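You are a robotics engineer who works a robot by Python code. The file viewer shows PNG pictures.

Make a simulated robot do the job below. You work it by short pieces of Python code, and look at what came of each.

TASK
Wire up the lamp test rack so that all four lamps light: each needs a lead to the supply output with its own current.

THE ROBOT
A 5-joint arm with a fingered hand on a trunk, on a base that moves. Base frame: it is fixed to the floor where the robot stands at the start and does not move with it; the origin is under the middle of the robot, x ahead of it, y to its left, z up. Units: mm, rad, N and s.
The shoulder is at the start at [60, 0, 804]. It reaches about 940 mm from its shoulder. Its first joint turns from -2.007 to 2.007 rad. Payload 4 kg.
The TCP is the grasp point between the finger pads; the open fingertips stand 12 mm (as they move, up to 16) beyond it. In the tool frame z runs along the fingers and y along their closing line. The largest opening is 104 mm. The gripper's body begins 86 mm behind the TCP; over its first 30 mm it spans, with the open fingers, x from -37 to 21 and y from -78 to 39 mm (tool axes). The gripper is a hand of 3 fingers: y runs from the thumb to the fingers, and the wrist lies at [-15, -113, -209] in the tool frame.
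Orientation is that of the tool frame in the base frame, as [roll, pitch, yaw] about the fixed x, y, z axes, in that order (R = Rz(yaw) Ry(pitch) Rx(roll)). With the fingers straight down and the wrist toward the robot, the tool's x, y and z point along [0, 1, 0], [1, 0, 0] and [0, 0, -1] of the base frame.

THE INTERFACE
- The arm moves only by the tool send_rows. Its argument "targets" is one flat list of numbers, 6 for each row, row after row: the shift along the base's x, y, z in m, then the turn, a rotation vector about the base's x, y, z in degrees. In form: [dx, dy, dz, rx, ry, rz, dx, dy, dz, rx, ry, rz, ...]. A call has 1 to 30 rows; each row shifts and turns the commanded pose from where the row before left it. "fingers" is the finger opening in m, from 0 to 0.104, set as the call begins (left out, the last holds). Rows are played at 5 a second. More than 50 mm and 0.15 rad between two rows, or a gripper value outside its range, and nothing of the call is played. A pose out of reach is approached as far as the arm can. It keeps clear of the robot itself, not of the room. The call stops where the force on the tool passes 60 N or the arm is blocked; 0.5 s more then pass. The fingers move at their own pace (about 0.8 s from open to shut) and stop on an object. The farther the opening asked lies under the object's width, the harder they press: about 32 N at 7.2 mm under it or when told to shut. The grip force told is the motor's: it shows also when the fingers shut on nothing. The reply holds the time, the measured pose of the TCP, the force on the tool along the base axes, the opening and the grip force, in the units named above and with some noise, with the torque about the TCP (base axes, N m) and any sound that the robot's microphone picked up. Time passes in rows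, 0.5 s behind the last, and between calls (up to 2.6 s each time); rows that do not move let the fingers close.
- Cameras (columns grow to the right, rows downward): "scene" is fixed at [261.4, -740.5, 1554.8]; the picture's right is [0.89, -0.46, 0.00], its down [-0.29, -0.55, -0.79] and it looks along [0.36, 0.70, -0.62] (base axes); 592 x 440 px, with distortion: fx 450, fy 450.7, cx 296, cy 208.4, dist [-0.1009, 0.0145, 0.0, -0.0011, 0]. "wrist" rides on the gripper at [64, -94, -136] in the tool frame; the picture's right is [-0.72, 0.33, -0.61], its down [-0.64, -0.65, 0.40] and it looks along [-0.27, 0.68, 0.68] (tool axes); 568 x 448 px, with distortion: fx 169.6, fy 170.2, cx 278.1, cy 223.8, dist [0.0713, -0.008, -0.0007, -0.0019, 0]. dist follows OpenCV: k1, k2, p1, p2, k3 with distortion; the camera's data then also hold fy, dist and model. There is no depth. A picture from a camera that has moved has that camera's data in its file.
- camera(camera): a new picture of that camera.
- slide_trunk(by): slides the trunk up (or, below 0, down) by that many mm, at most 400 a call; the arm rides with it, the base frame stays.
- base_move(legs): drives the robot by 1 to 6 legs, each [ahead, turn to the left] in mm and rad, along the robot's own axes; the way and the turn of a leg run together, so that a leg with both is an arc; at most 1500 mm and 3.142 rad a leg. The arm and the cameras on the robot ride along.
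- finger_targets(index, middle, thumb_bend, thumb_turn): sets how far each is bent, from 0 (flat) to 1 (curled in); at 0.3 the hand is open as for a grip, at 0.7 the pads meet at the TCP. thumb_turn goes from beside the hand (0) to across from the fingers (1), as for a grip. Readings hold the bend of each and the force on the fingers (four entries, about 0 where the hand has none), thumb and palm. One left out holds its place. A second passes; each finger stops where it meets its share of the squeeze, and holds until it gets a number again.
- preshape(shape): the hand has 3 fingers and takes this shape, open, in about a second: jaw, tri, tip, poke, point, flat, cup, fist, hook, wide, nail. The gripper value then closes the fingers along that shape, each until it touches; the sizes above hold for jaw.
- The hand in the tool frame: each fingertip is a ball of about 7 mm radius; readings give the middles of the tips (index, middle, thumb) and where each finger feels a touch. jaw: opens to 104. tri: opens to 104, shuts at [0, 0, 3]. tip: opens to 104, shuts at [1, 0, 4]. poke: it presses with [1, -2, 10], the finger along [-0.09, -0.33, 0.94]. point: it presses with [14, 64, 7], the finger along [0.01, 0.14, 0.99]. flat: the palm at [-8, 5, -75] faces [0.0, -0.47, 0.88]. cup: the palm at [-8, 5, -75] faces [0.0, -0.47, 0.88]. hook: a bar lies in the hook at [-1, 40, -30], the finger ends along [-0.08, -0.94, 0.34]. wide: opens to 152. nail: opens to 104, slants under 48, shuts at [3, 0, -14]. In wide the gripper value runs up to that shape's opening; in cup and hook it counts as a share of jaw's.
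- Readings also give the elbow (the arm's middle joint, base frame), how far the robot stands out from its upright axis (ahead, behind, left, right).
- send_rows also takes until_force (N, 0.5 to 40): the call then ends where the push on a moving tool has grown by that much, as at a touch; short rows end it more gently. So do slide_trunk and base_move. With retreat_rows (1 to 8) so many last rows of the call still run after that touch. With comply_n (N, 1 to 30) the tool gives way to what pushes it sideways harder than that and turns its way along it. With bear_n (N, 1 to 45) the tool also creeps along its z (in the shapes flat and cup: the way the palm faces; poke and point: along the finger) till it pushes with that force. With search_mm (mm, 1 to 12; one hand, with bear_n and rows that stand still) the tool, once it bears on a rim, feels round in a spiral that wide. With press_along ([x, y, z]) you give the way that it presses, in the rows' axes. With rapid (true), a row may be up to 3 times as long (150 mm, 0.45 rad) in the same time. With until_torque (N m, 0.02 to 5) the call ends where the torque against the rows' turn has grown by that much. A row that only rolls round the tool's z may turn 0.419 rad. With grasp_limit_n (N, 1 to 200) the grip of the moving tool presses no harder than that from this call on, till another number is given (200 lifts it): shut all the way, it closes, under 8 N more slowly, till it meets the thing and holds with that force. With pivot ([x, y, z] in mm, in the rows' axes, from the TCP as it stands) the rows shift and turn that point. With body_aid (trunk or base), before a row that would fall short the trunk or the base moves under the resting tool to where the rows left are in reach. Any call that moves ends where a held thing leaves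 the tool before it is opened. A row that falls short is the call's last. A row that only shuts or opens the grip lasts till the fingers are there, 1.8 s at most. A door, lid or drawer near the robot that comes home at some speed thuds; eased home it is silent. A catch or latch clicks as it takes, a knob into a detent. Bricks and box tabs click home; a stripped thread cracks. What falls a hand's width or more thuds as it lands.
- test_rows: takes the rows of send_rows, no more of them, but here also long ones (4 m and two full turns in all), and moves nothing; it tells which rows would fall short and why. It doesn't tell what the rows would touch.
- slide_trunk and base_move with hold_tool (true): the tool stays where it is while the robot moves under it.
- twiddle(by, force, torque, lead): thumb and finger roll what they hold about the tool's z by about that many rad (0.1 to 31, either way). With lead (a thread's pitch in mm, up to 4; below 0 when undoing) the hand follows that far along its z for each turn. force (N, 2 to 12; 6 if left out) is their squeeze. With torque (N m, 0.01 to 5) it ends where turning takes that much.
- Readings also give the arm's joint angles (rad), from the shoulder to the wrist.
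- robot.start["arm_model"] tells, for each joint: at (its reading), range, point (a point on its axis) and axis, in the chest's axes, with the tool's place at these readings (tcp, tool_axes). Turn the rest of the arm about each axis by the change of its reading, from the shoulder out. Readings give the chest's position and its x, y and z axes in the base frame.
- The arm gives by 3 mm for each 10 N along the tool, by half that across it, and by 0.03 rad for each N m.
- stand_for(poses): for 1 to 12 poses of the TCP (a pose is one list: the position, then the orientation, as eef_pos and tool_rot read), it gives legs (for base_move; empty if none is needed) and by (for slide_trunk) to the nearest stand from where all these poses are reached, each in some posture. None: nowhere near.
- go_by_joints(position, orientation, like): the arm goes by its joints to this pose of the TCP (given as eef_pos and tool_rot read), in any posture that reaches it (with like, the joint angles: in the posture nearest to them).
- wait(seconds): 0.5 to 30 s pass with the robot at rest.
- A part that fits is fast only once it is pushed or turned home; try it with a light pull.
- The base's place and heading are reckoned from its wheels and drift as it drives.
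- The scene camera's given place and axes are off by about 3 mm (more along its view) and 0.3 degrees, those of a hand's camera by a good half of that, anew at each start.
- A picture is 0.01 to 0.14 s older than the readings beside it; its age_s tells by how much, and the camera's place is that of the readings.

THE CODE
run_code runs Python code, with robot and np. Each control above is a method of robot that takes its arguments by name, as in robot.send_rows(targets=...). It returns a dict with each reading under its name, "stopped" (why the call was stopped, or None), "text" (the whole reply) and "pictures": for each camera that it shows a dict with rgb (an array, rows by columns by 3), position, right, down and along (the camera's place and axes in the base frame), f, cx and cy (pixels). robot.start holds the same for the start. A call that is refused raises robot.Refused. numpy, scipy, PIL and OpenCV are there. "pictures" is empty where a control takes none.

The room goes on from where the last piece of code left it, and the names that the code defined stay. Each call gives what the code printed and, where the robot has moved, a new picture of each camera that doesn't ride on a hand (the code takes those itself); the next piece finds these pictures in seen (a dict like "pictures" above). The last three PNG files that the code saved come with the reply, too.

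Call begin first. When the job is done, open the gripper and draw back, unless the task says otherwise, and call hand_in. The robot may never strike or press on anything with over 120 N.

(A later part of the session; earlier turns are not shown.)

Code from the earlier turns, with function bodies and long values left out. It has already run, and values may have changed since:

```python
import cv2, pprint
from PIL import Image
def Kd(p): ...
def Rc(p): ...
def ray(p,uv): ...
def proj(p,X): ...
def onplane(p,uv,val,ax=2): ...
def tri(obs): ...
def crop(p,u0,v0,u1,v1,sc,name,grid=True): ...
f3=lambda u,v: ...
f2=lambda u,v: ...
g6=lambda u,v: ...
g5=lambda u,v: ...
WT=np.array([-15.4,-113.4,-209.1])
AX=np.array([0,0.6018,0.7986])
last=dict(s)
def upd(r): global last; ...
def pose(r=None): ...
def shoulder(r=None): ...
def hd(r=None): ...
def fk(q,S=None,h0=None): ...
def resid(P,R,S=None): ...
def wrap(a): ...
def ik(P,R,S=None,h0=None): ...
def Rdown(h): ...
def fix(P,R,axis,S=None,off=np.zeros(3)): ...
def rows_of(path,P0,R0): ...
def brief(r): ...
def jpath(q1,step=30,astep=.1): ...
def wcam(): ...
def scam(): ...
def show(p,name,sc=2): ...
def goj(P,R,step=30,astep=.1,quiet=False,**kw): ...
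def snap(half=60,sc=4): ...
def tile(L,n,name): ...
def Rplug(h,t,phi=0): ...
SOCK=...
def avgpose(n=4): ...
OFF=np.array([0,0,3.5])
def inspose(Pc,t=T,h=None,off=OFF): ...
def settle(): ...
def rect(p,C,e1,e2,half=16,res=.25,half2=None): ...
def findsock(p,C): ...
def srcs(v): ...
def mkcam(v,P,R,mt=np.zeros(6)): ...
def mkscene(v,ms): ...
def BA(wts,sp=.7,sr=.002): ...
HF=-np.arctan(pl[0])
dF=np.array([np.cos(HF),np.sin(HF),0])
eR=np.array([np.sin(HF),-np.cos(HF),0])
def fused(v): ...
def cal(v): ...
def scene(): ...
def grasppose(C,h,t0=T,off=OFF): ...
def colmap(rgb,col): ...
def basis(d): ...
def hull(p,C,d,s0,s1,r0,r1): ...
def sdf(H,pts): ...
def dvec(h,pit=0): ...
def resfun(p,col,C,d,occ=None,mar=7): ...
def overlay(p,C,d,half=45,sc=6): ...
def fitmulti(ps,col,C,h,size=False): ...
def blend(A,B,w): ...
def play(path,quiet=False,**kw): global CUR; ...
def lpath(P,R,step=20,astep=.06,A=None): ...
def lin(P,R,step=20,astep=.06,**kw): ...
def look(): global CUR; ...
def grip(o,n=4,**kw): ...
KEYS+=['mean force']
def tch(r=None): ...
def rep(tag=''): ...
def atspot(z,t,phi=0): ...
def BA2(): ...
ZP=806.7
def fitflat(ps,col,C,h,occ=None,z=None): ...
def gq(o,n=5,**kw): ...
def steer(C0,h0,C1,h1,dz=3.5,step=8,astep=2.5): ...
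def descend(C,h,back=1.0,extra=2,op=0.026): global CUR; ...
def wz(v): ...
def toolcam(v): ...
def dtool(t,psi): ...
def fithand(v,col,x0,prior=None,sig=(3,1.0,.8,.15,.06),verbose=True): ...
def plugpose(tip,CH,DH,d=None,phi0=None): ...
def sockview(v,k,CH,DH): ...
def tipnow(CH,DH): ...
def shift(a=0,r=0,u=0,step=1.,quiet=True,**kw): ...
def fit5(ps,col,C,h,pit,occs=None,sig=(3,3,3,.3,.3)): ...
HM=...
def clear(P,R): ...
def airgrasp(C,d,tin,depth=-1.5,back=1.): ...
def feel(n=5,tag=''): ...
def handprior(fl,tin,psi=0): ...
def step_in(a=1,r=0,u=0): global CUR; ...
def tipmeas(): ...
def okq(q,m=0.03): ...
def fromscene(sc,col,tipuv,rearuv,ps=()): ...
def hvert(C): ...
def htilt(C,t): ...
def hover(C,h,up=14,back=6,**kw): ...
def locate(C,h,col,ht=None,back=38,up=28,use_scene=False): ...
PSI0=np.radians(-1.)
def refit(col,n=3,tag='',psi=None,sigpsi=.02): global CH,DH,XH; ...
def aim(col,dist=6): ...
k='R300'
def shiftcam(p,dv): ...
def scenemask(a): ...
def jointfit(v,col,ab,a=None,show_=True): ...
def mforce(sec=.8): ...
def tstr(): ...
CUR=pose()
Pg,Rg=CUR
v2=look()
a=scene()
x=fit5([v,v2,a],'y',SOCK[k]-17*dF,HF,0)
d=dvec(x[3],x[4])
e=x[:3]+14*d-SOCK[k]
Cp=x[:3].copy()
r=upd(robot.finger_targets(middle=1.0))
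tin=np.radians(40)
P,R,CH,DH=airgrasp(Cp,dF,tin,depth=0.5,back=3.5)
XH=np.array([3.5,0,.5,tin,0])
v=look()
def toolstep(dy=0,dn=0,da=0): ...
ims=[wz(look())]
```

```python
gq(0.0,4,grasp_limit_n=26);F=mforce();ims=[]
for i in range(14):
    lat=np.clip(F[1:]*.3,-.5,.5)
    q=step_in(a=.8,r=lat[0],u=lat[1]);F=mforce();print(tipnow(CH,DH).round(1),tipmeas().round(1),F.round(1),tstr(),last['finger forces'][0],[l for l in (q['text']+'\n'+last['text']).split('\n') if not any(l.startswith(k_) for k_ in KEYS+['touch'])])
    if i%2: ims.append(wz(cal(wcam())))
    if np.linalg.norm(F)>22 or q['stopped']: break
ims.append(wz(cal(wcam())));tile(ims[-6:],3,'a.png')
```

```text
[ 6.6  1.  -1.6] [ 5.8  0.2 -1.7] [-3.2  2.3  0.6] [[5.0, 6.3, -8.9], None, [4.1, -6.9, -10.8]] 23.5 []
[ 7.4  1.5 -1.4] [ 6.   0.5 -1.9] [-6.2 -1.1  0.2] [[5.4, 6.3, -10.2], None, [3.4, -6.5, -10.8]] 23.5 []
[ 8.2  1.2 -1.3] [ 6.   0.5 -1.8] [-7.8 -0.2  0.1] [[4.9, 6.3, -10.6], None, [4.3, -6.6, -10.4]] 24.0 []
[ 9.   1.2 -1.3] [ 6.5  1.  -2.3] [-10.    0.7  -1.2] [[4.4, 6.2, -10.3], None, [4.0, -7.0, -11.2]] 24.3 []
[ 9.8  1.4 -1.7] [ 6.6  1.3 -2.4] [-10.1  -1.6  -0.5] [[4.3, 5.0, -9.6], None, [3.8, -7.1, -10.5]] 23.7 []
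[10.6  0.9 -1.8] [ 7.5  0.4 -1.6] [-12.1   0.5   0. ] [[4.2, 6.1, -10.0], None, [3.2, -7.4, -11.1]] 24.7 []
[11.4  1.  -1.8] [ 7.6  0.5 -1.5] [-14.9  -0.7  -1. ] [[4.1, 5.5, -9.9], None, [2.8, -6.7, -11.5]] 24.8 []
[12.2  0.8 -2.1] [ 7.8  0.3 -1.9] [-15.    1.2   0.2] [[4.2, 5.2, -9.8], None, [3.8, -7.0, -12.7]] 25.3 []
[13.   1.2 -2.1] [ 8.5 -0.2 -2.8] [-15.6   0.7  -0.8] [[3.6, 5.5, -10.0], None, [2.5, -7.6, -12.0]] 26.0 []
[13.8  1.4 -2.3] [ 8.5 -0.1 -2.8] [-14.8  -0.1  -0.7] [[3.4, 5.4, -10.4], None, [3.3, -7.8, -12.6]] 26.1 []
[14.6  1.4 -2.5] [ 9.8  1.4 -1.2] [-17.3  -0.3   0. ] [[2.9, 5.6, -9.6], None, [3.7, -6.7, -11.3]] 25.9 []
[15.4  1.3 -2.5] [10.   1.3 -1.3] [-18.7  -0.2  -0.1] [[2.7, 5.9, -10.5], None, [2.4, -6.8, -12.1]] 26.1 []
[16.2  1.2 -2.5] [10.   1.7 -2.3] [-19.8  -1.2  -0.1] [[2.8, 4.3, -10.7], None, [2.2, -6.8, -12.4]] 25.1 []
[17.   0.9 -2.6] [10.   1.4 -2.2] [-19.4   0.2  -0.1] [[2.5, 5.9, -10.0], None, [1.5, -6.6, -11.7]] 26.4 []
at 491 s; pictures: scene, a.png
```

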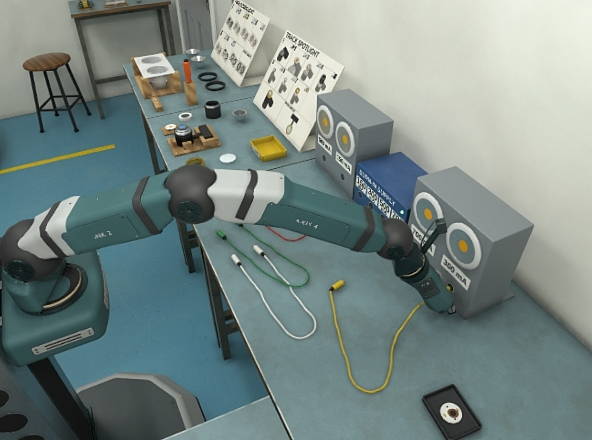

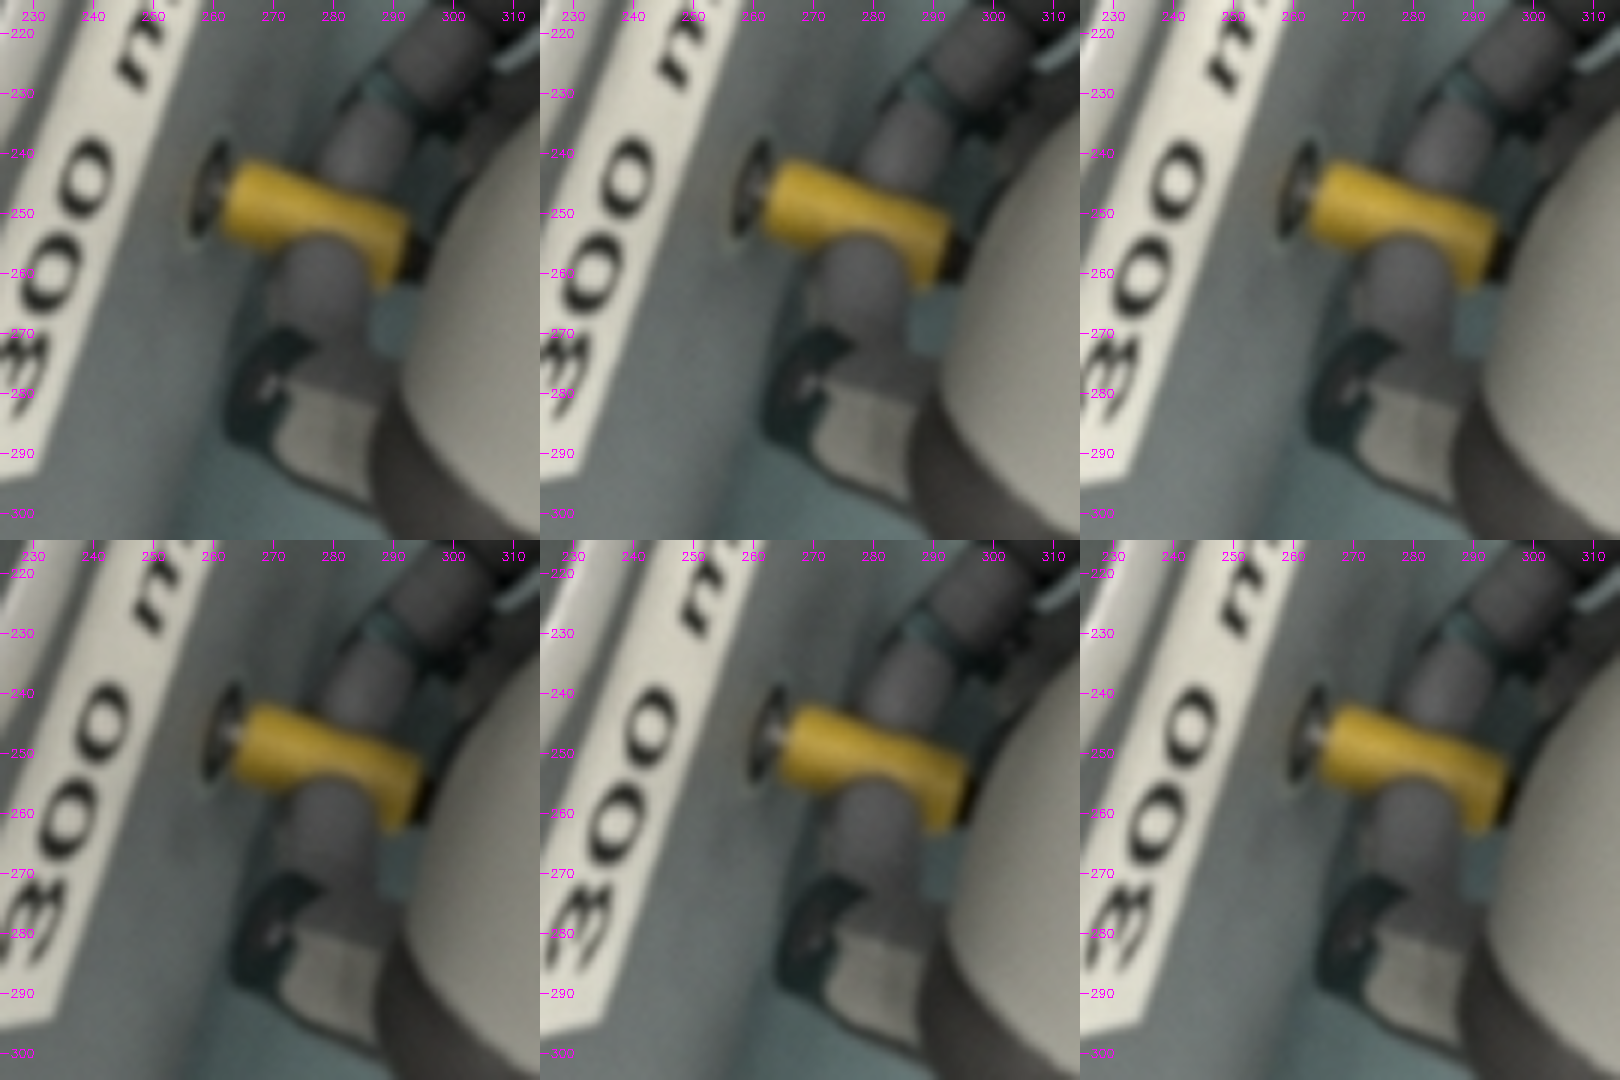

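```python
ims=[]
gq(0.0,3,grasp_limit_n=18)
for i in range(20):
    lat=np.clip(F[1:]*.3,-.5,.5)
    q=step_in(a=-1.5 if F[0]<-6 else -.7,r=lat[0],u=lat[1]);F=mforce();print(tipnow(CH,DH).round(1),tipmeas().round(1),F.round(1))
    if F[0]>-3: ims.append(wz(cal(wcam())))
    if F[0]>3 or q['stopped'] or tipmeas()[0]<4: break
tile(ims[-6:],3,'a.png')
```

```text
[15.5  0.9 -2.6] [12.2  0.9 -3.3] [-12.8   1.6   0.7]
[14.   1.4 -2.4] [11.9  0.8 -3.4] [-8.7  3.   1.4]
[12.5  1.9 -2. ] [11.8  0.5 -2.1] [-4.1  3.  -0.8]
[11.8  2.4 -2.2] [11.7  0.7 -2. ] [-3.3 -1.1 -0.3]
[11.1  2.1 -2.3] [11.7  2.3 -1.6] [1.4 1.6 4.3]
[10.4  2.6 -1.8] [11.6  2.2 -1.5] [2.8 1.1 2.8]
[ 9.7  2.9 -1.3] [11.4  2.5 -1.4] [ 4.6 -0.6  3.2]
at 500 s; pictures: scene, a.png
```

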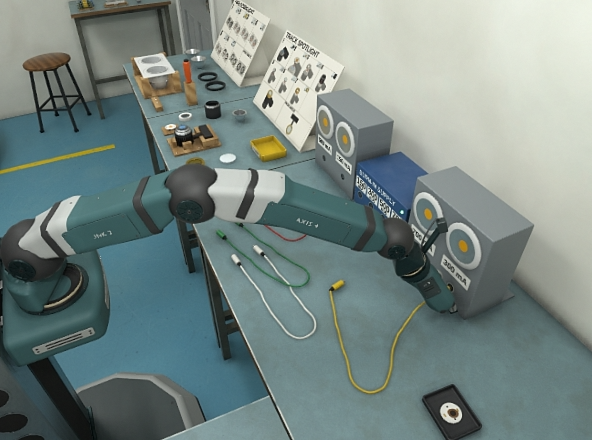

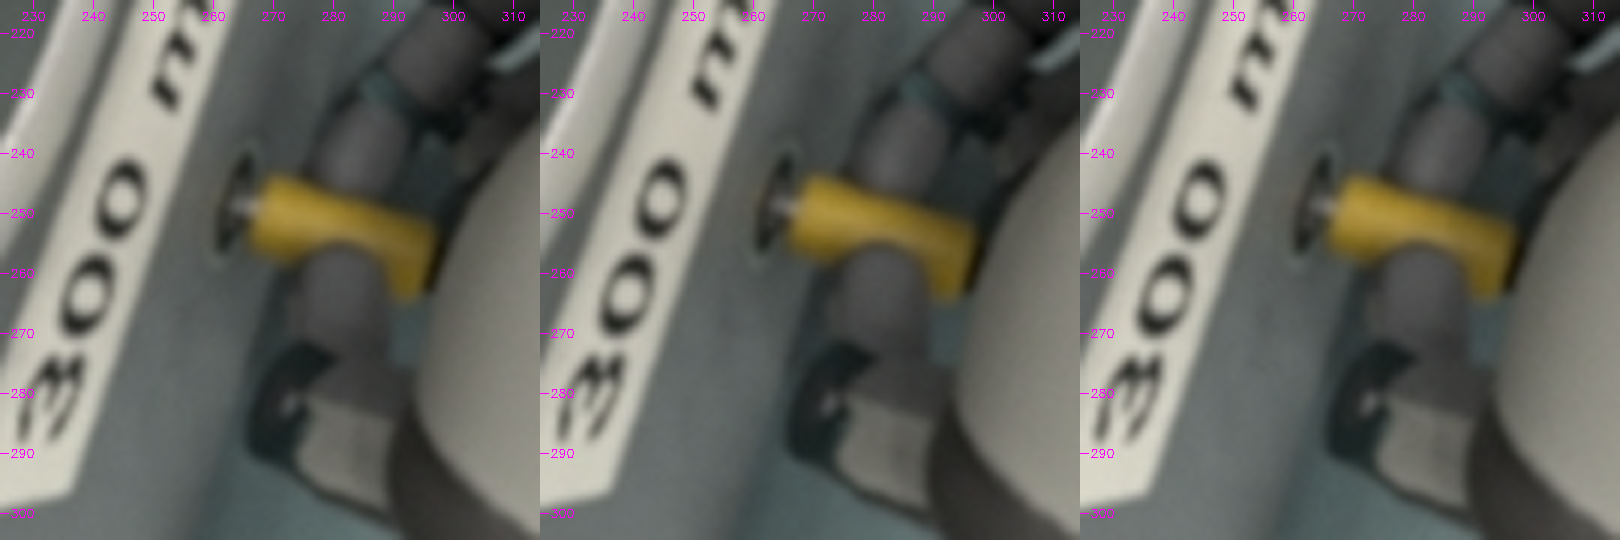

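```python
def push_to(Ft,maxn=14,a=.8,verbose=True):
    F=mforce(.6)
    for i in range(maxn):
        if -F[0]>=Ft: break
        lat=np.clip(F[1:]*.3,-.5,.5)
        q=step_in(a=a,r=lat[0],u=lat[1]);F=mforce(.6)
        if verbose: print(tipnow(CH,DH).round(1),tipmeas().round(1),F.round(1),last['finger forces'][0],last['opening'])
        if q['stopped']: break
    return F
def unload():
    F=mforce(.6)
    for i in range(10):
        if np.linalg.norm(F)<2.2: break
        lat=np.clip(F[1:]*.3,-.6,.6);step_in(a=float(np.clip(F[0]*.3,-2,1)),r=lat[0],u=lat[1]);F=mforce(.6)
    print('unloaded',F.round(1))
def leave():
    global CUR
    gq(0.006,3,grasp_limit_n=3);toolstep(dn=-1.);gq(0.024,5);print('open',mforce(.5).round(1),tstr());CUR=pose()
    P,R=CUR;n=R@np.array([-DH[2],0,DH[0]])
    lin(*fix(P-18*n-8*dF,R,dF)[:2],step=4,quiet=True)
    lin(*fix(P-30*n-45*dF+[0,0,10],R,dF)[:2],step=8,quiet=True)
def seated(col):
    v=look();a=scene();X,sc_,ab=findsock(v,SOCK[k])
    x=fit5([v,a],col,SOCK[k]-17*dF,HF,0,sig=(3,3,3,.1,.1));d=dvec(x[3],x[4]);e=x[:3]+14*d-SOCK[k];print(k,'front gap %.1f right %.1f up %.1f'%(-e@dF,e@eR,e[2]),np.degrees(x[3:]-[HF,0]).round(1))
    tile([overlay(v,x[:3],d,30,10),overlay(a,x[:3],d,30,10)],2,'a.png');return x
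push_to(10);unload();leave();x=seated('y')
```

```text
[10.5  2.7 -0.8] [11.4  2.4 -1.4] [3.4 0.7 2.6] 17.1 5.7
[11.3  2.9 -0.3] [11.6  2.5 -1.3] [0.7 0.1 1.6] 16.0 5.7
[12.1  2.9  0.2] [11.6  3.1 -1.3] [-4.7  0.3 -0.9] 16.0 5.9
[12.9  3.  -0.1] [11.6  3.3 -1.1] [-7.8  0.5 -0.6] 16.3 5.8
[13.7  3.2 -0.3] [11.6  3.3 -1.1] [-8.1  0.2 -0.5] 17.4 5.8
[14.5  3.2 -0.4] [11.6  3.4 -1.2] [-9.4  0.7 -1.8] 16.7 5.8
[15.3  3.4 -0.9] [11.5  3.2  0.2] [-8.5 -0.5  2.3] 16.9 5.6
[16.1  3.3 -0.4] [12.   3.2  0.3] [-9.4 -1.4  1. ] 17.9 6.0
[16.9  2.9 -0.1] [12.2  3.1  0.4] [-10.8  -0.8  -0.4] 18.5 6.1
unloaded [ 1.   0.7 -0.1]
open [-1.8  1.2  2.4] [None, [-11.5, 2.8, -23.4], None]
R300 front gap 5.5 right 0.7 up 0.4 [ 0.9 -8.9]
at 525 s; pictures: scene, a.png
```

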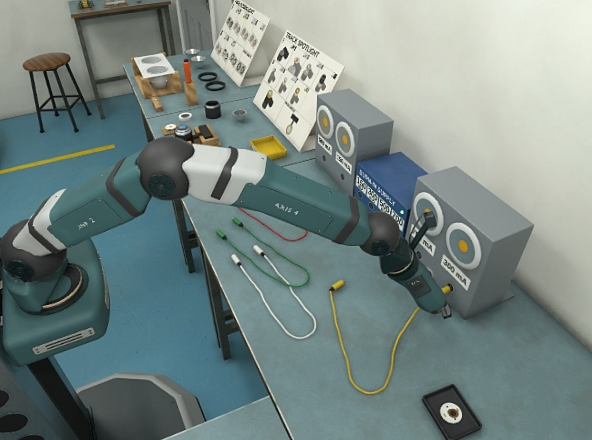

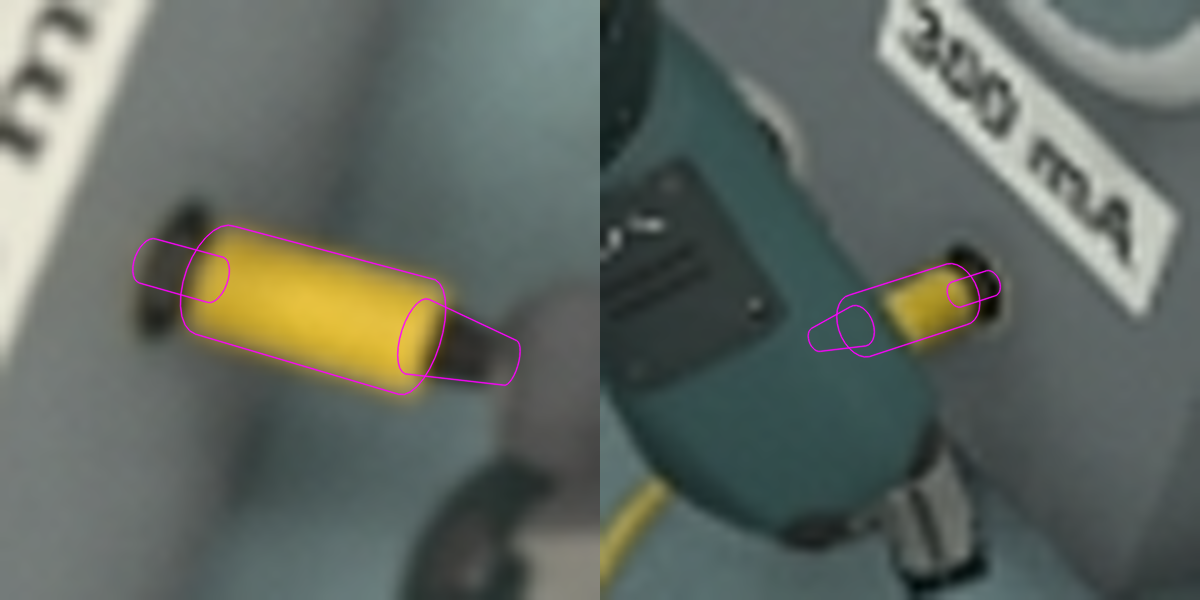

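```python
def bootgrip(col,corr=(0.7,-2.3),gap=4.,tin=np.radians(40),back=19.5):
    global CH,DH,XH
    Cp=SOCK[k]-(14+gap)*dF+corr[0]*eR+[0,0,corr[1]]
    upd(robot.finger_targets(middle=1.0))
    P,R,CH,DH=airgrasp(Cp,dF,tin,depth=1.0,back=back);XH=np.array([back,0,1.,tin,0])
    n=R@np.array([-DH[2],0,DH[0]])
    lin(*fix(P-22*n,R,dF)[:2],step=8,quiet=True);look()
    lin(P,R,step=3,quiet=True,until_force=3);v=look();ims=[overlay(v,Cp,dF,45,6)];print(mforce(),tstr())
    gq(0.0,9,grasp_limit_n=8);fl=feel(3,'8');print(mforce());ims.append(wz(look()));return ims
ims=bootgrip('y');tile(ims,2,'a.png')
```

```text
[ 1.003  0.06  -0.1  ] None
8 touch [ 7.3  3.7 -7.8] [ 6.1 -8.2 -9.2] tips [  3.8   8.2 -12.6] [  1.9 -12.7 -14.1] f [4.1 0.1 3. ] F [-1.5 -0.9  0.3] open 5.0
[-1.159  1.047 -0.1  ]
at 538 s; pictures: scene, a.png
```

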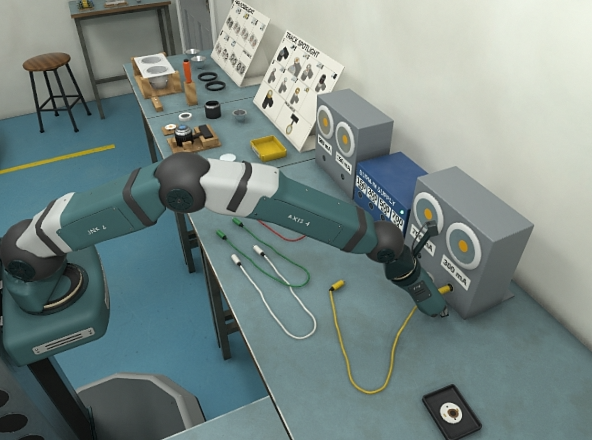

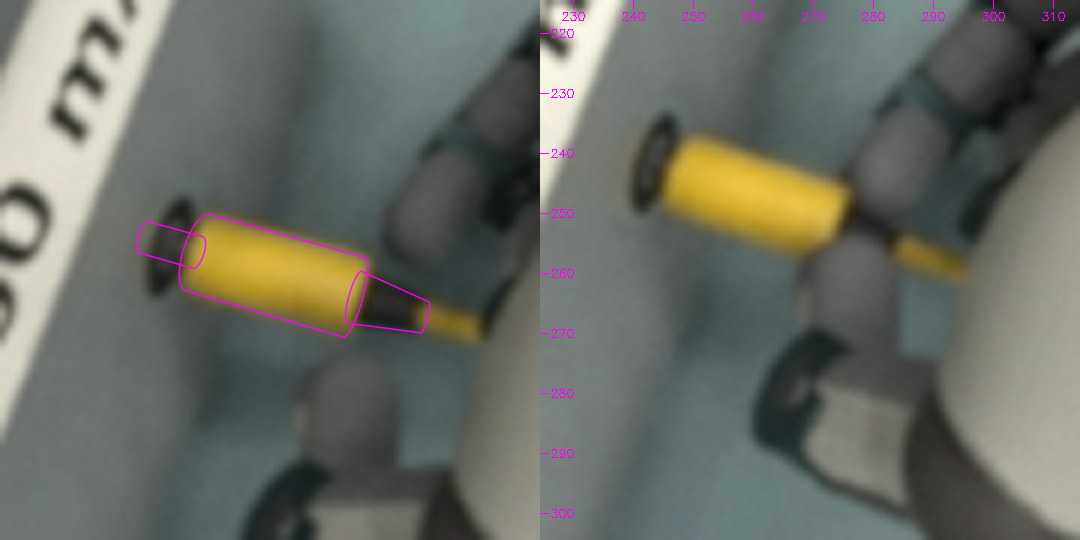

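```python
gq(0.018,4);step_in(a=-4);gq(0.0,8,grasp_limit_n=8);fl=feel(3,'8');print(mforce());ims=[wz(look())]
gq(0.0,5,grasp_limit_n=16);fl=feel(3,'16');print(mforce());ims.append(wz(look()));tile(ims,2,'a.png')
```

```text
8 touch [ 7.1  0.7 -6.5] [  2.9  -5.7 -12.2] tips [  4.2   5.9 -12.9] [  2.1 -11.9 -14.9] f [8.7 0.  6.1] F [-1.8 -1.3 -0.2] open 0.3
[-1.432  1.758  0.1  ]
16 touch [ 6.7  2.1 -7.2] [  5.5  -5.8 -10.2] tips [  4.2   5.9 -12.9] [  2.  -11.1 -15.3] f [14.8  0.  13.3] F [-2.7 -1.   0.5] open 0.0
[-2.582  0.503 -0.2  ]
at 551 s; pictures: scene, a.png
```

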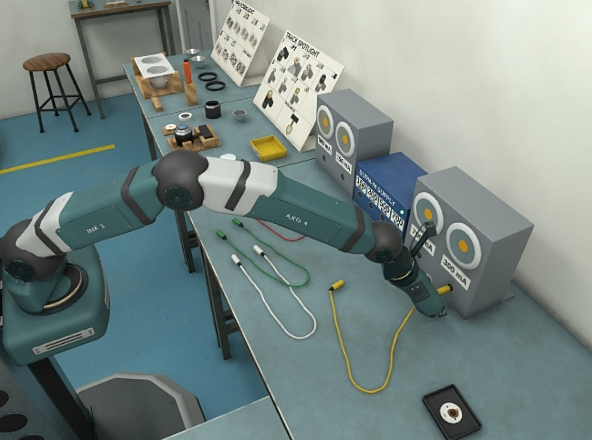

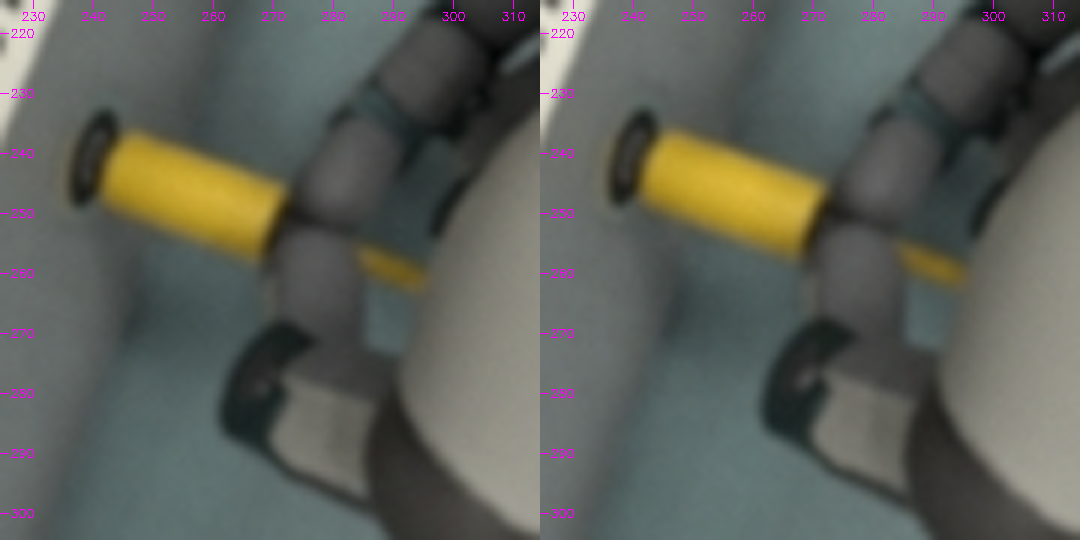

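```python
def gapnow(col,v=None):
    """gap between plug body and socket, from one wrist picture"""
    v=v or cal(wcam());X,sc_,ab=findsock(v,SOCK[k])
    im=rect(v,SOCK[k]+ab[0]*eR-10*dF,-dF,eR,half=22,res=.2,half2=14)
    return im
def extra(q): return [l for l in q['text'].split('\n') if not any(l.startswith(k_) for k_ in KEYS+['touch'])]
gq(0.0,3,grasp_limit_n=22);F=mforce();ims=[gapnow('y')]
for i in range(18):
    lat=np.clip(F[1:]*.3,-.5,.5)
    q=step_in(a=1.,r=lat[0],u=lat[1]);F=mforce();print(tipnow(CH,DH).round(1),tipmeas().round(1),F.round(1),tstr(),last['finger forces'][0],last['opening'],extra(q),extra(last))
    im=gapnow('y');cv2.putText(im,'%.0f'%-F[0],(2,14),0,.5,(255,0,255),1);ims.append(im)
    if np.linalg.norm(F)>30 or q['stopped']: break
tile([cv2.resize(i_,None,fx=1.7,fy=1.7) for i_ in ims],5,'a.png');Image.fromarray(wz(look())).save('b.png')
```

```text
[ 3.   1.3 -3.7] [ 1.8  0.8 -2.8] [-4.3  1.8  0.4] [[7.5, 2.1, -6.6], None, [6.7, -6.4, -9.1]] 20.6 0.0 [] []
[ 4.   1.8 -3.5] [ 0.9  1.7 -4. ] [-7.1  0.2  0.2] [[6.8, 1.7, -7.4], None, [5.7, -6.4, -8.6]] 21.2 0.0 [] []
[ 5.   1.9 -3.5] [ 1.5  2.1 -3.8] [-9.8  1.1  0.1] [[7.0, 1.7, -6.9], None, [6.2, -6.0, -8.9]] 21.8 0.0 [] []
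[ 6.   2.2 -3.4] [ 2.8  2.8 -2.9] [-11.9   0.9   0.2] [[6.7, 1.9, -7.1], None, [6.0, -6.0, -9.9]] 22.5 0.0 [] []
[ 7.   2.5 -3.4] [ 2.9  2.8 -2.9] [-10.7   0.5   0.9] [[7.4, 2.2, -6.4], None, [5.9, -6.2, -9.1]] 22.6 0.0 [] []
[ 8.   2.6 -3.1] [ 4.6  2.5 -2.2] [-8.3  0.4  0.2] [[7.0, 2.2, -7.5], None, [6.8, -5.9, -8.8]] 24.1 0.0 [] []
[ 9.   2.7 -3.1] [ 6.1  3.  -2.4] [-8.9  0.8  0.7] [[7.4, 1.6, -6.8], None, [6.6, -6.0, -9.3]] 24.0 0.0 ['heard: snap'] []
[10.   3.  -2.8] [ 7.3  2.2 -2.7] [-9.5  0.5  0.5] [[6.9, 2.3, -6.8], None, [6.3, -6.5, -8.5]] 24.2 0.0 [] []
[11.   3.1 -2.7] [ 7.4  2.4 -2.6] [-12.6   1.4  -0.6] [[7.0, 2.1, -6.4], None, [5.3, -5.5, -9.2]] 25.7 0.0 [] []
[12.   3.5 -2.9] [ 7.9  3.8 -1.9] [-15.3  -0.3  -0.6] [[7.1, 2.0, -7.0], None, [6.0, -5.4, -9.2]] 27.7 0.0 [] []
[13.   3.4 -3.1] [ 8.   3.8 -1.8] [-14.6  -0.3   0.7] [[6.5, 1.6, -7.4], None, [5.6, -6.3, -9.2]] 28.0 0.0 [] []
[14.   3.3 -2.8] [ 8.1  3.9 -1.8] [-21.6  -0.5  -0.2] [[6.5, 2.1, -6.6], None, [6.5, -6.2, -9.2]] 33.4 0.0 [] []
[15.   3.2 -2.9] [ 8.2  3.7 -1.8] [-22.   -0.1  -0.4] [[6.9, 1.4, -7.0], None, [5.6, -5.9, -9.0]] 35.0 0.0 [] []
[16.   3.1 -3. ] [ 8.3  3.8 -1.8] [-25.6  -1.3   0. ] [[6.8, 1.3, -7.7], None, [5.3, -6.2, -9.3]] 36.7 0.2 [] []
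[17.   2.8 -3. ] [ 8.4  3.7 -1.8] [-28.8   0.7   0.3] [[7.0, 1.0, -7.2], None, [6.1, -6.3, -9.0]] 39.8 0.9 [] []
[18.   3.  -2.9] [ 8.9  3.6 -3.7] [-31.6  -1.6   1.1] [[6.7, 2.6, -6.7], None, [5.8, -5.8, -9.0]] 42.2 1.1 [] []
at 572 s; pictures: scene, a.png, b.png
```

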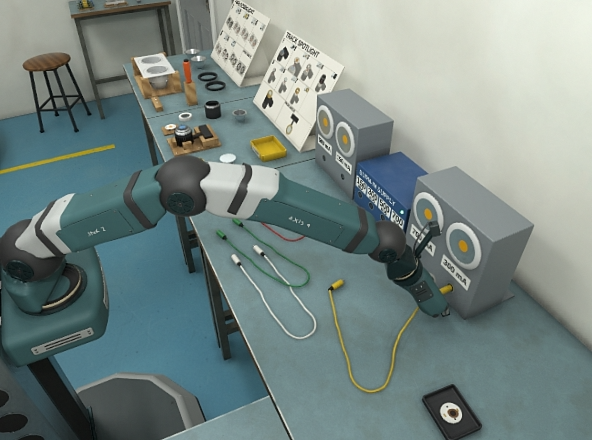

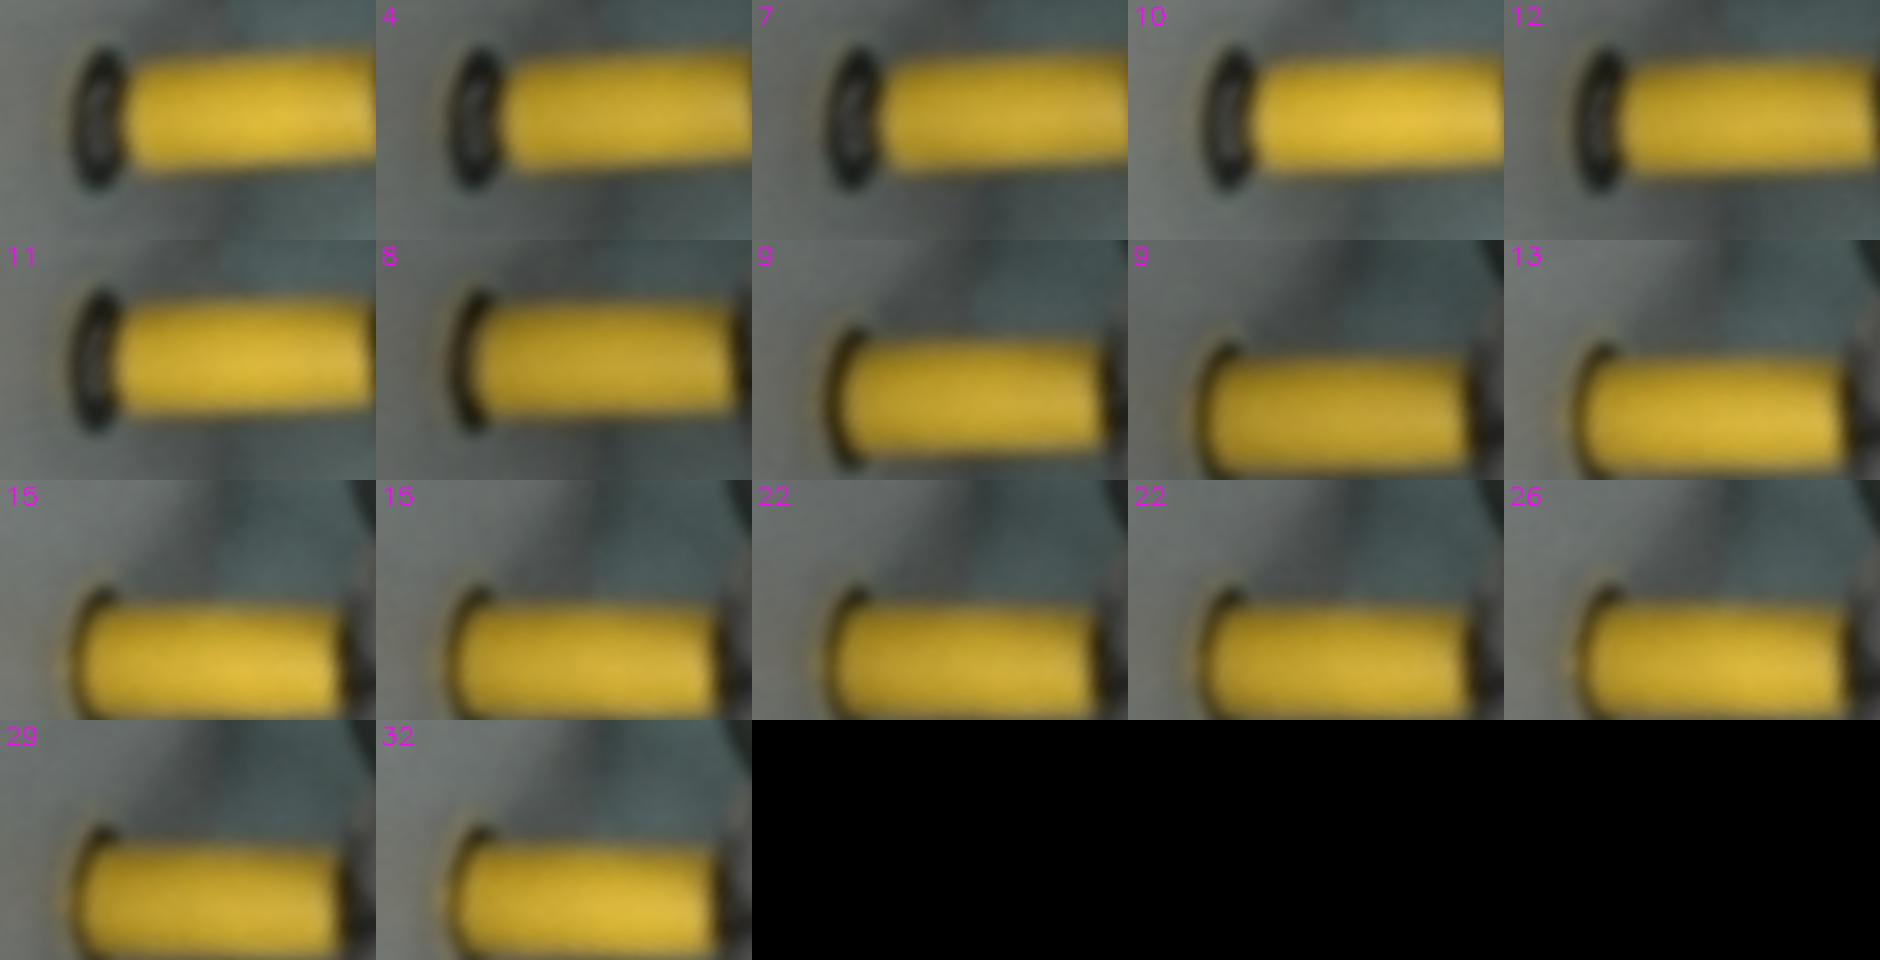

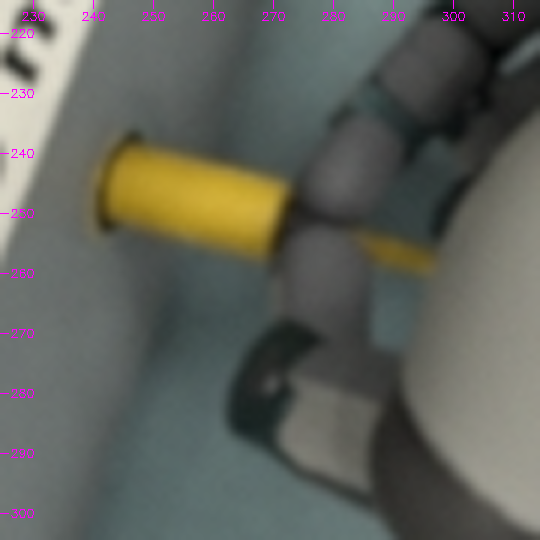

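```python
step_in(a=-4);step_in(a=-3);unload()
def leave():
    global CUR
    gq(0.004,2,grasp_limit_n=3)
    P,R=CUR;n=R@np.array([-DH[2],0,DH[0]])
    gq(0.024,2);lin(*fix(P-18*n-6*dF,R,dF)[:2],step=3,quiet=True)
    lin(*fix(P-40*n-45*dF+[0,10,10],R,dF)[:2],step=8,quiet=True)
leave()
def seated(col):
    v=look();a=scene()
    x=fit5([v,a],col,SOCK[k]-15*dF,HF,0,sig=(3,3,3,.03,.03),occs=[None,scenemask(a)]);d=dvec(x[3],x[4]);e=x[:3]+14*d-SOCK[k];print(k,'front gap %.1f right %.1f up %.1f'%(-e@dF,e@eR,e[2]),np.degrees(x[3:]-[HF,0]).round(1))
    tile([overlay(v,x[:3],d,30,8),overlay(a,x[:3],d,30,8)],2,'a.png');return x
x=seated('y')
```

```text
unloaded [-0.4 -0.3 -0.9]
R300 front gap -2.0 right 0.3 up 1.6 [2.5 2.5]
at 585 s; pictures: scene, a.png
```

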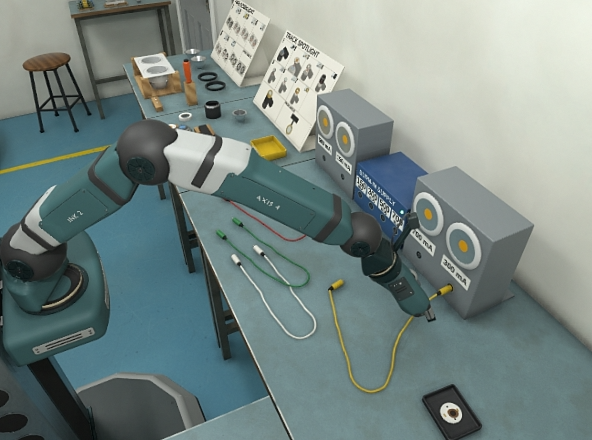

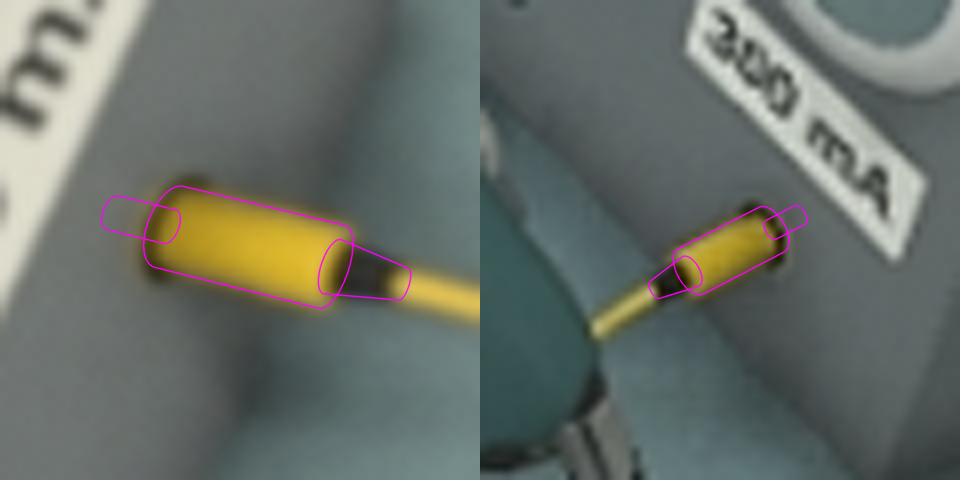

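```python
def minclear(path):
    b=min((P+R@np.array(v[:3]))[2]-v[3]-800 for P,R in path for v in HM.values())
    f=min(-(P+R@np.array(v[:3])-SOCK['S300'])@dF-v[3] for P,R in path for v in HM.values());return round(b),round(f)
def travel(P,R,step=25,astep=.09,need=(18,25),**kw):
    pa=lpath(P,R,step,astep);c=minclear(pa[1:] or pa);assert c[0]>=need[0] and c[1]>=need[1],c
    return play(pa,quiet=True,**kw)
def rise(z=880,back=0):
    P,R=CUR;G=P+R@OFF;W=P+R@WT-shoulder();nn=np.array([-W[1],W[0],0])
    lin(*fix(G+[0,0,max(0,z-G[2])]-back*dF,R,np.cross(R@AX,nn),None,OFF)[:2],step=15,quiet=True)
def goabove(C,h,up=70,back=30):
    rise();P,R,t=grasppose(C-back*dvec(h)+[0,0,up],h,t0=.3);travel(P,R);return t
def openhand(op=0.024):
    gq(op,4);upd(robot.finger_targets(middle=1.0))
def descend(C,h,back=1.5,extra=1):
    global CUR
    G=C-back*dvec(h);t0=np.arcsin(np.clip(CUR[1][:,2]@dvec(h),-.9,.9))
    P,R,t=grasppose(G+[0,0,16],h,t0);lin(P,R,step=10,quiet=True)
    P,R,t=grasppose(G+[0,0,-4],h,t0)
    r=upd(robot.send_rows(targets=rows_of(lpath(P,R,step=2),*CUR),until_force=2.5))
    if extra: upd(robot.send_rows(targets=[0,0,-.001,0,0,0]*extra))
    r=upd(robot.wait(seconds=.6));CUR=pose();P,R=CUR
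    print('down t=%.0f'%np.degrees(t),'F',r['contact_force'],'touch',r.get('touch'),'tip z',[float((P+R@np.array(x))[2].round(1)) for x in r['fingertips']][::2]);return t
sc=scene();Cr1,hr1=fitflat([sc],'r',[600,256,ZP],np.radians(110));Cr2,hr2=fitflat([sc],'r',[545,236,ZP],np.radians(112));print(Cr1,np.degrees(hr1),Cr2,np.degrees(hr2))
col='r'
t=goabove(Cr1,hr1);print(np.degrees(t))
C,h,im=locate(Cr1,hr1,col);show(look(),'b.png');Image.fromarray(im).save('a.png')
```

```text
[600.263 257.492 806.7  ] 75.45152359447705 [546.956 231.971 806.7  ] 97.93520592399177
32.98081049253656
plug [599.981 260.666 806.7  ] 108.1
at 594 s; pictures: scene, b.png, a.png
```

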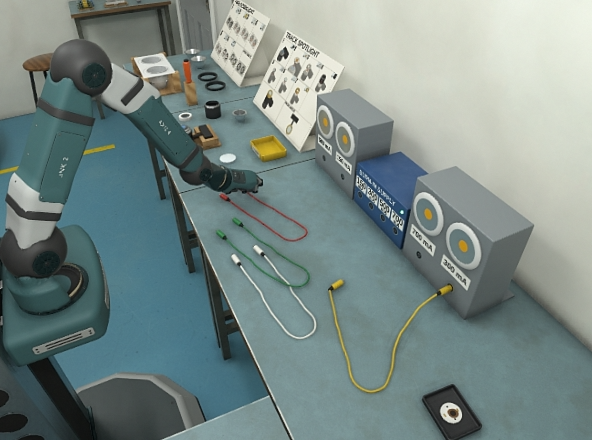

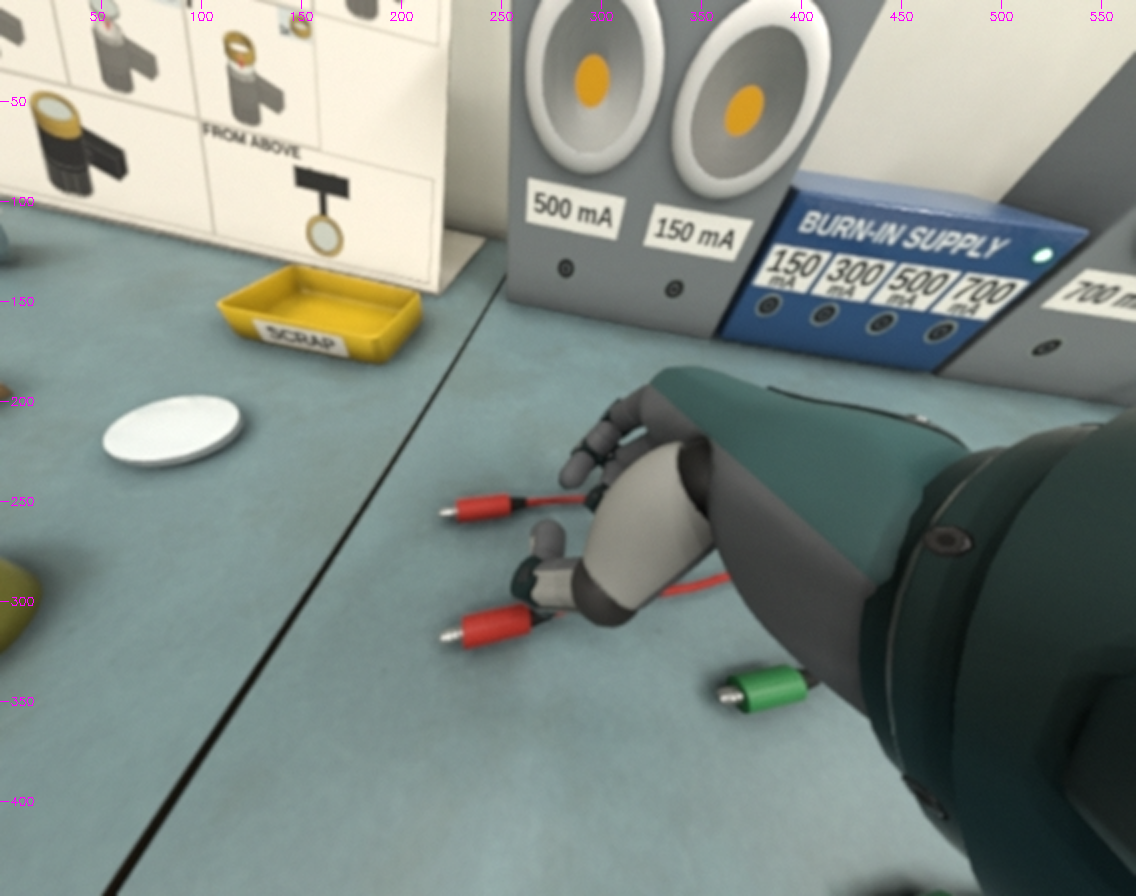

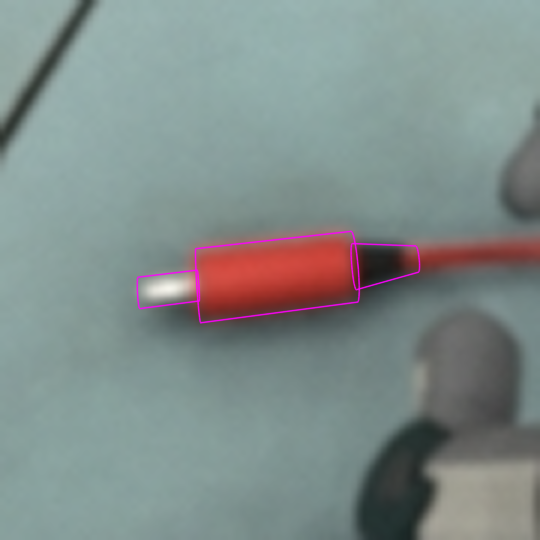

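```python
def steer(C0,h0,C1,h1,dz=3.5,step=8,astep=2.5):
    n=int(np.ceil(max(np.linalg.norm(C1-C0)/step,abs(np.degrees(h1-h0))/astep)));path=[];t=np.arcsin(CUR[1][:,2]@dvec(h0))
    for i in range(n+1):
        f=i/n;P,R,t=grasppose(C0+(C1-C0)*f+[0,0,dz],h0+(h1-h0)*f,t0=t);assert okq(ik(P,R),0.0);path.append((P,R))
    play(path,quiet=True);return t
def turn(C,h,C1,h1,hh=None):
    """pinch the lying plug, carry it low to C1 with heading h1, let go"""
    hh=h if hh is None else hh
    openhand();hover(C,hh,up=22,back=1.5);descend(C,hh,extra=0)
    gq(0.0,9,grasp_limit_n=6);fl=feel(1,'soft');ims=[wz(look())]
    if fl is None: return ims
    t=steer(C-1.5*dvec(hh),hh,C1-1.5*dvec(h1),h1+(hh-h),dz=4.5);feel(1,'turned %.0f'%np.degrees(t));ims.append(wz(look()))
    lin(CUR[0]-[0,0,1.5],CUR[1],quiet=True);gq(0.024,3);lin(CUR[0]+[0,0,12],CUR[1],step=4,quiet=True);return ims
C1=C+[25,-25,0];h1=htilt(C1,np.radians(38));print(np.degrees(h1))
ims=turn(C,h,C1,h1)
C,h,im=locate(C1,h1,col);ims.append(im);tile(ims,3,'a.png');print(np.degrees(grasppose(C,h)[2]))
```

```text
71.49559851053645
down t=5 F [0.3, -0.4, 0.5] touch [[2.1, 19.6, -7.7], None, None] tip z [806.2, 807.3]
soft touch [  3.1   5.  -14.6] [  2.6  -7.4 -13.8] tips [  3.7  10.6 -13.7] [  3.3 -12.8 -15.2] f [5.  0.1 5. ] F [-0.3 -0.3  0.5] open 8.4
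turned 38 touch [  3.4   4.7 -13.7] [  3.   -9.1 -14.1] tips [  3.7  10.6 -13.7] [  3.3 -12.8 -15.2] f [4.8 0.  4.8] F [-0.1  0.3  0.5] open 8.3
plug [622.747 239.969 806.7  ] 90.0
17.382601427718676
at 616 s; pictures: scene, a.png
```

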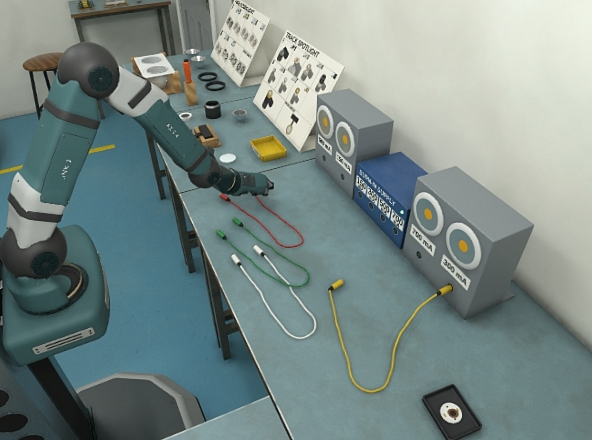

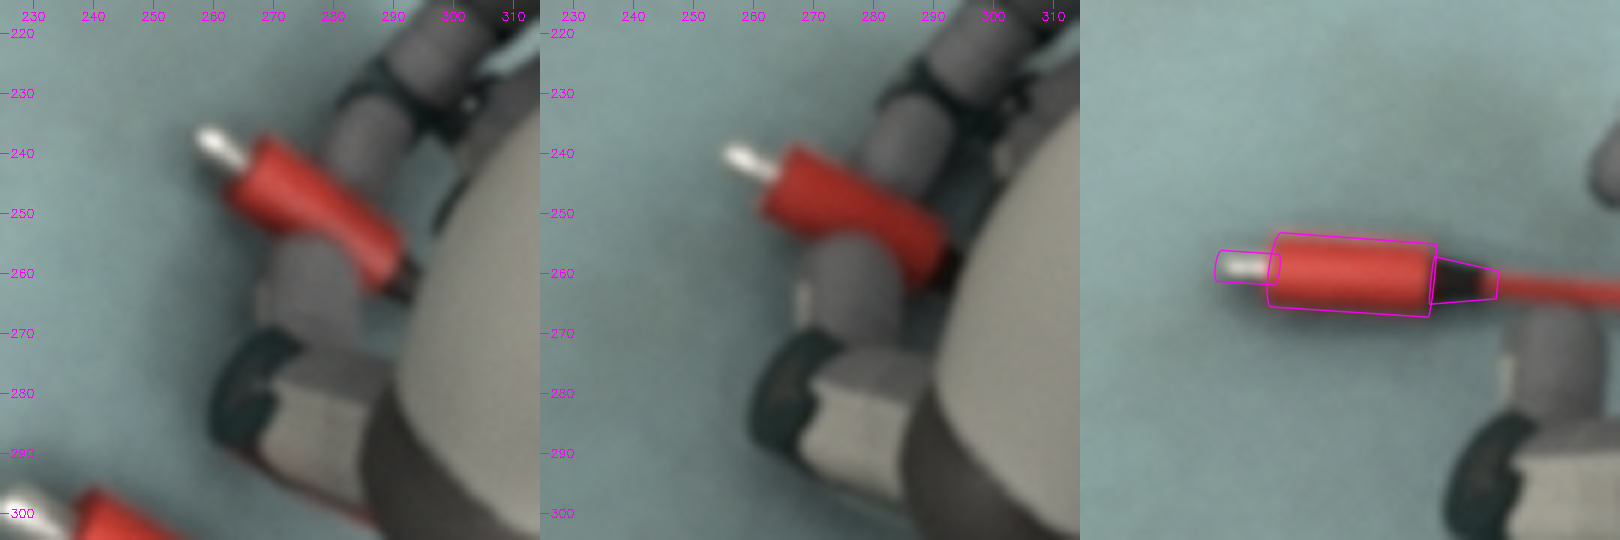

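```python
def take(C,h,tgoal=41,move=(0,0,0)):
    """nail pinch on the lying plug, then tip the hand over while the bench keeps the plug level"""
    global XH,CH,DH,PSI0,CUR
    openhand();hover(C,h,up=22,back=2);t=descend(C,h,back=2,extra=1)
    gq(0.0,9,grasp_limit_n=6);fl=feel(2,'soft');v=look();ims=[wz(v)]
    if fl is None: return ims
    XH0=handprior(fl,t);XH0[2]=np.clip(XH0[2],0,2.5);XH,CH,DH=fithand(v,col,XH0,sig=(3,.5,.7,.01,.15));PSI0=XH[4]
    if t<np.radians(tgoal-6):
        G=C-2*dvec(h);G1=G+np.array(move);h1=htilt(G1,np.radians(tgoal))
        t=steer(G,h,G1,h1,dz=4.)
        r=upd(robot.send_rows(targets=[0,0,-.001,0,0,0]*5,until_force=2));CUR=pose();print('low',r['contact_force'],r.get('touch'),(CUR[0]+CUR[1]@OFF)[2])
        ims.append(wz(look()));XH[3]=t-.1
    upd(robot.send_rows(targets=[0,0,.002,0,0,0]*5));CUR=pose()
    gq(0.0,4,grasp_limit_n=11);v=refit(col,tag='lifted',sigpsi=.04)
    if v is not None: ims.append(overlay(toolcam(v),CH,DH,45,6))
    return ims
ims=take(C,h);tile(ims,3,'a.png')
```

```text
down t=17 F [-0.9, -0.3, 3.0] touch [None, None, [-2.0, -22.0, -8.0]] tip z [807.3, 809.2]
soft touch [  3.    4.8 -13.6] [  3.1  -7.6 -14.3] tips [  3.8   8.5 -13.8] [  2.7 -13.  -15.1] f [6.2 0.  6.8] F [-0.9 -0.7  2.2] open 7.2
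in hand [ 1.824 -1.596  1.117] [17.23  -4.534] cost 7.0 pin tip [26.757 -3.638 -5.608]
low [-0.6, 0.1, 1.2] [[3.9, 3.9, -10.6], None, [3.8, -9.7, -9.9]] 808.4738466695883
lifted touch [  4.3   3.9 -10.2] [  4.5  -8.  -10.1] tips [  2.5   8.  -12.8] [  3.2 -12.8 -15.4] f [4.7 0.1 4.8] F [ 0.3  0.2 -0.3] open 4.9
in hand [ 2.2   -2.241  1.139] [34.594 -6.109] cost 9.2 pin tip [23.298 -5.029  1.428]
at 637 s; pictures: scene, a.png
```

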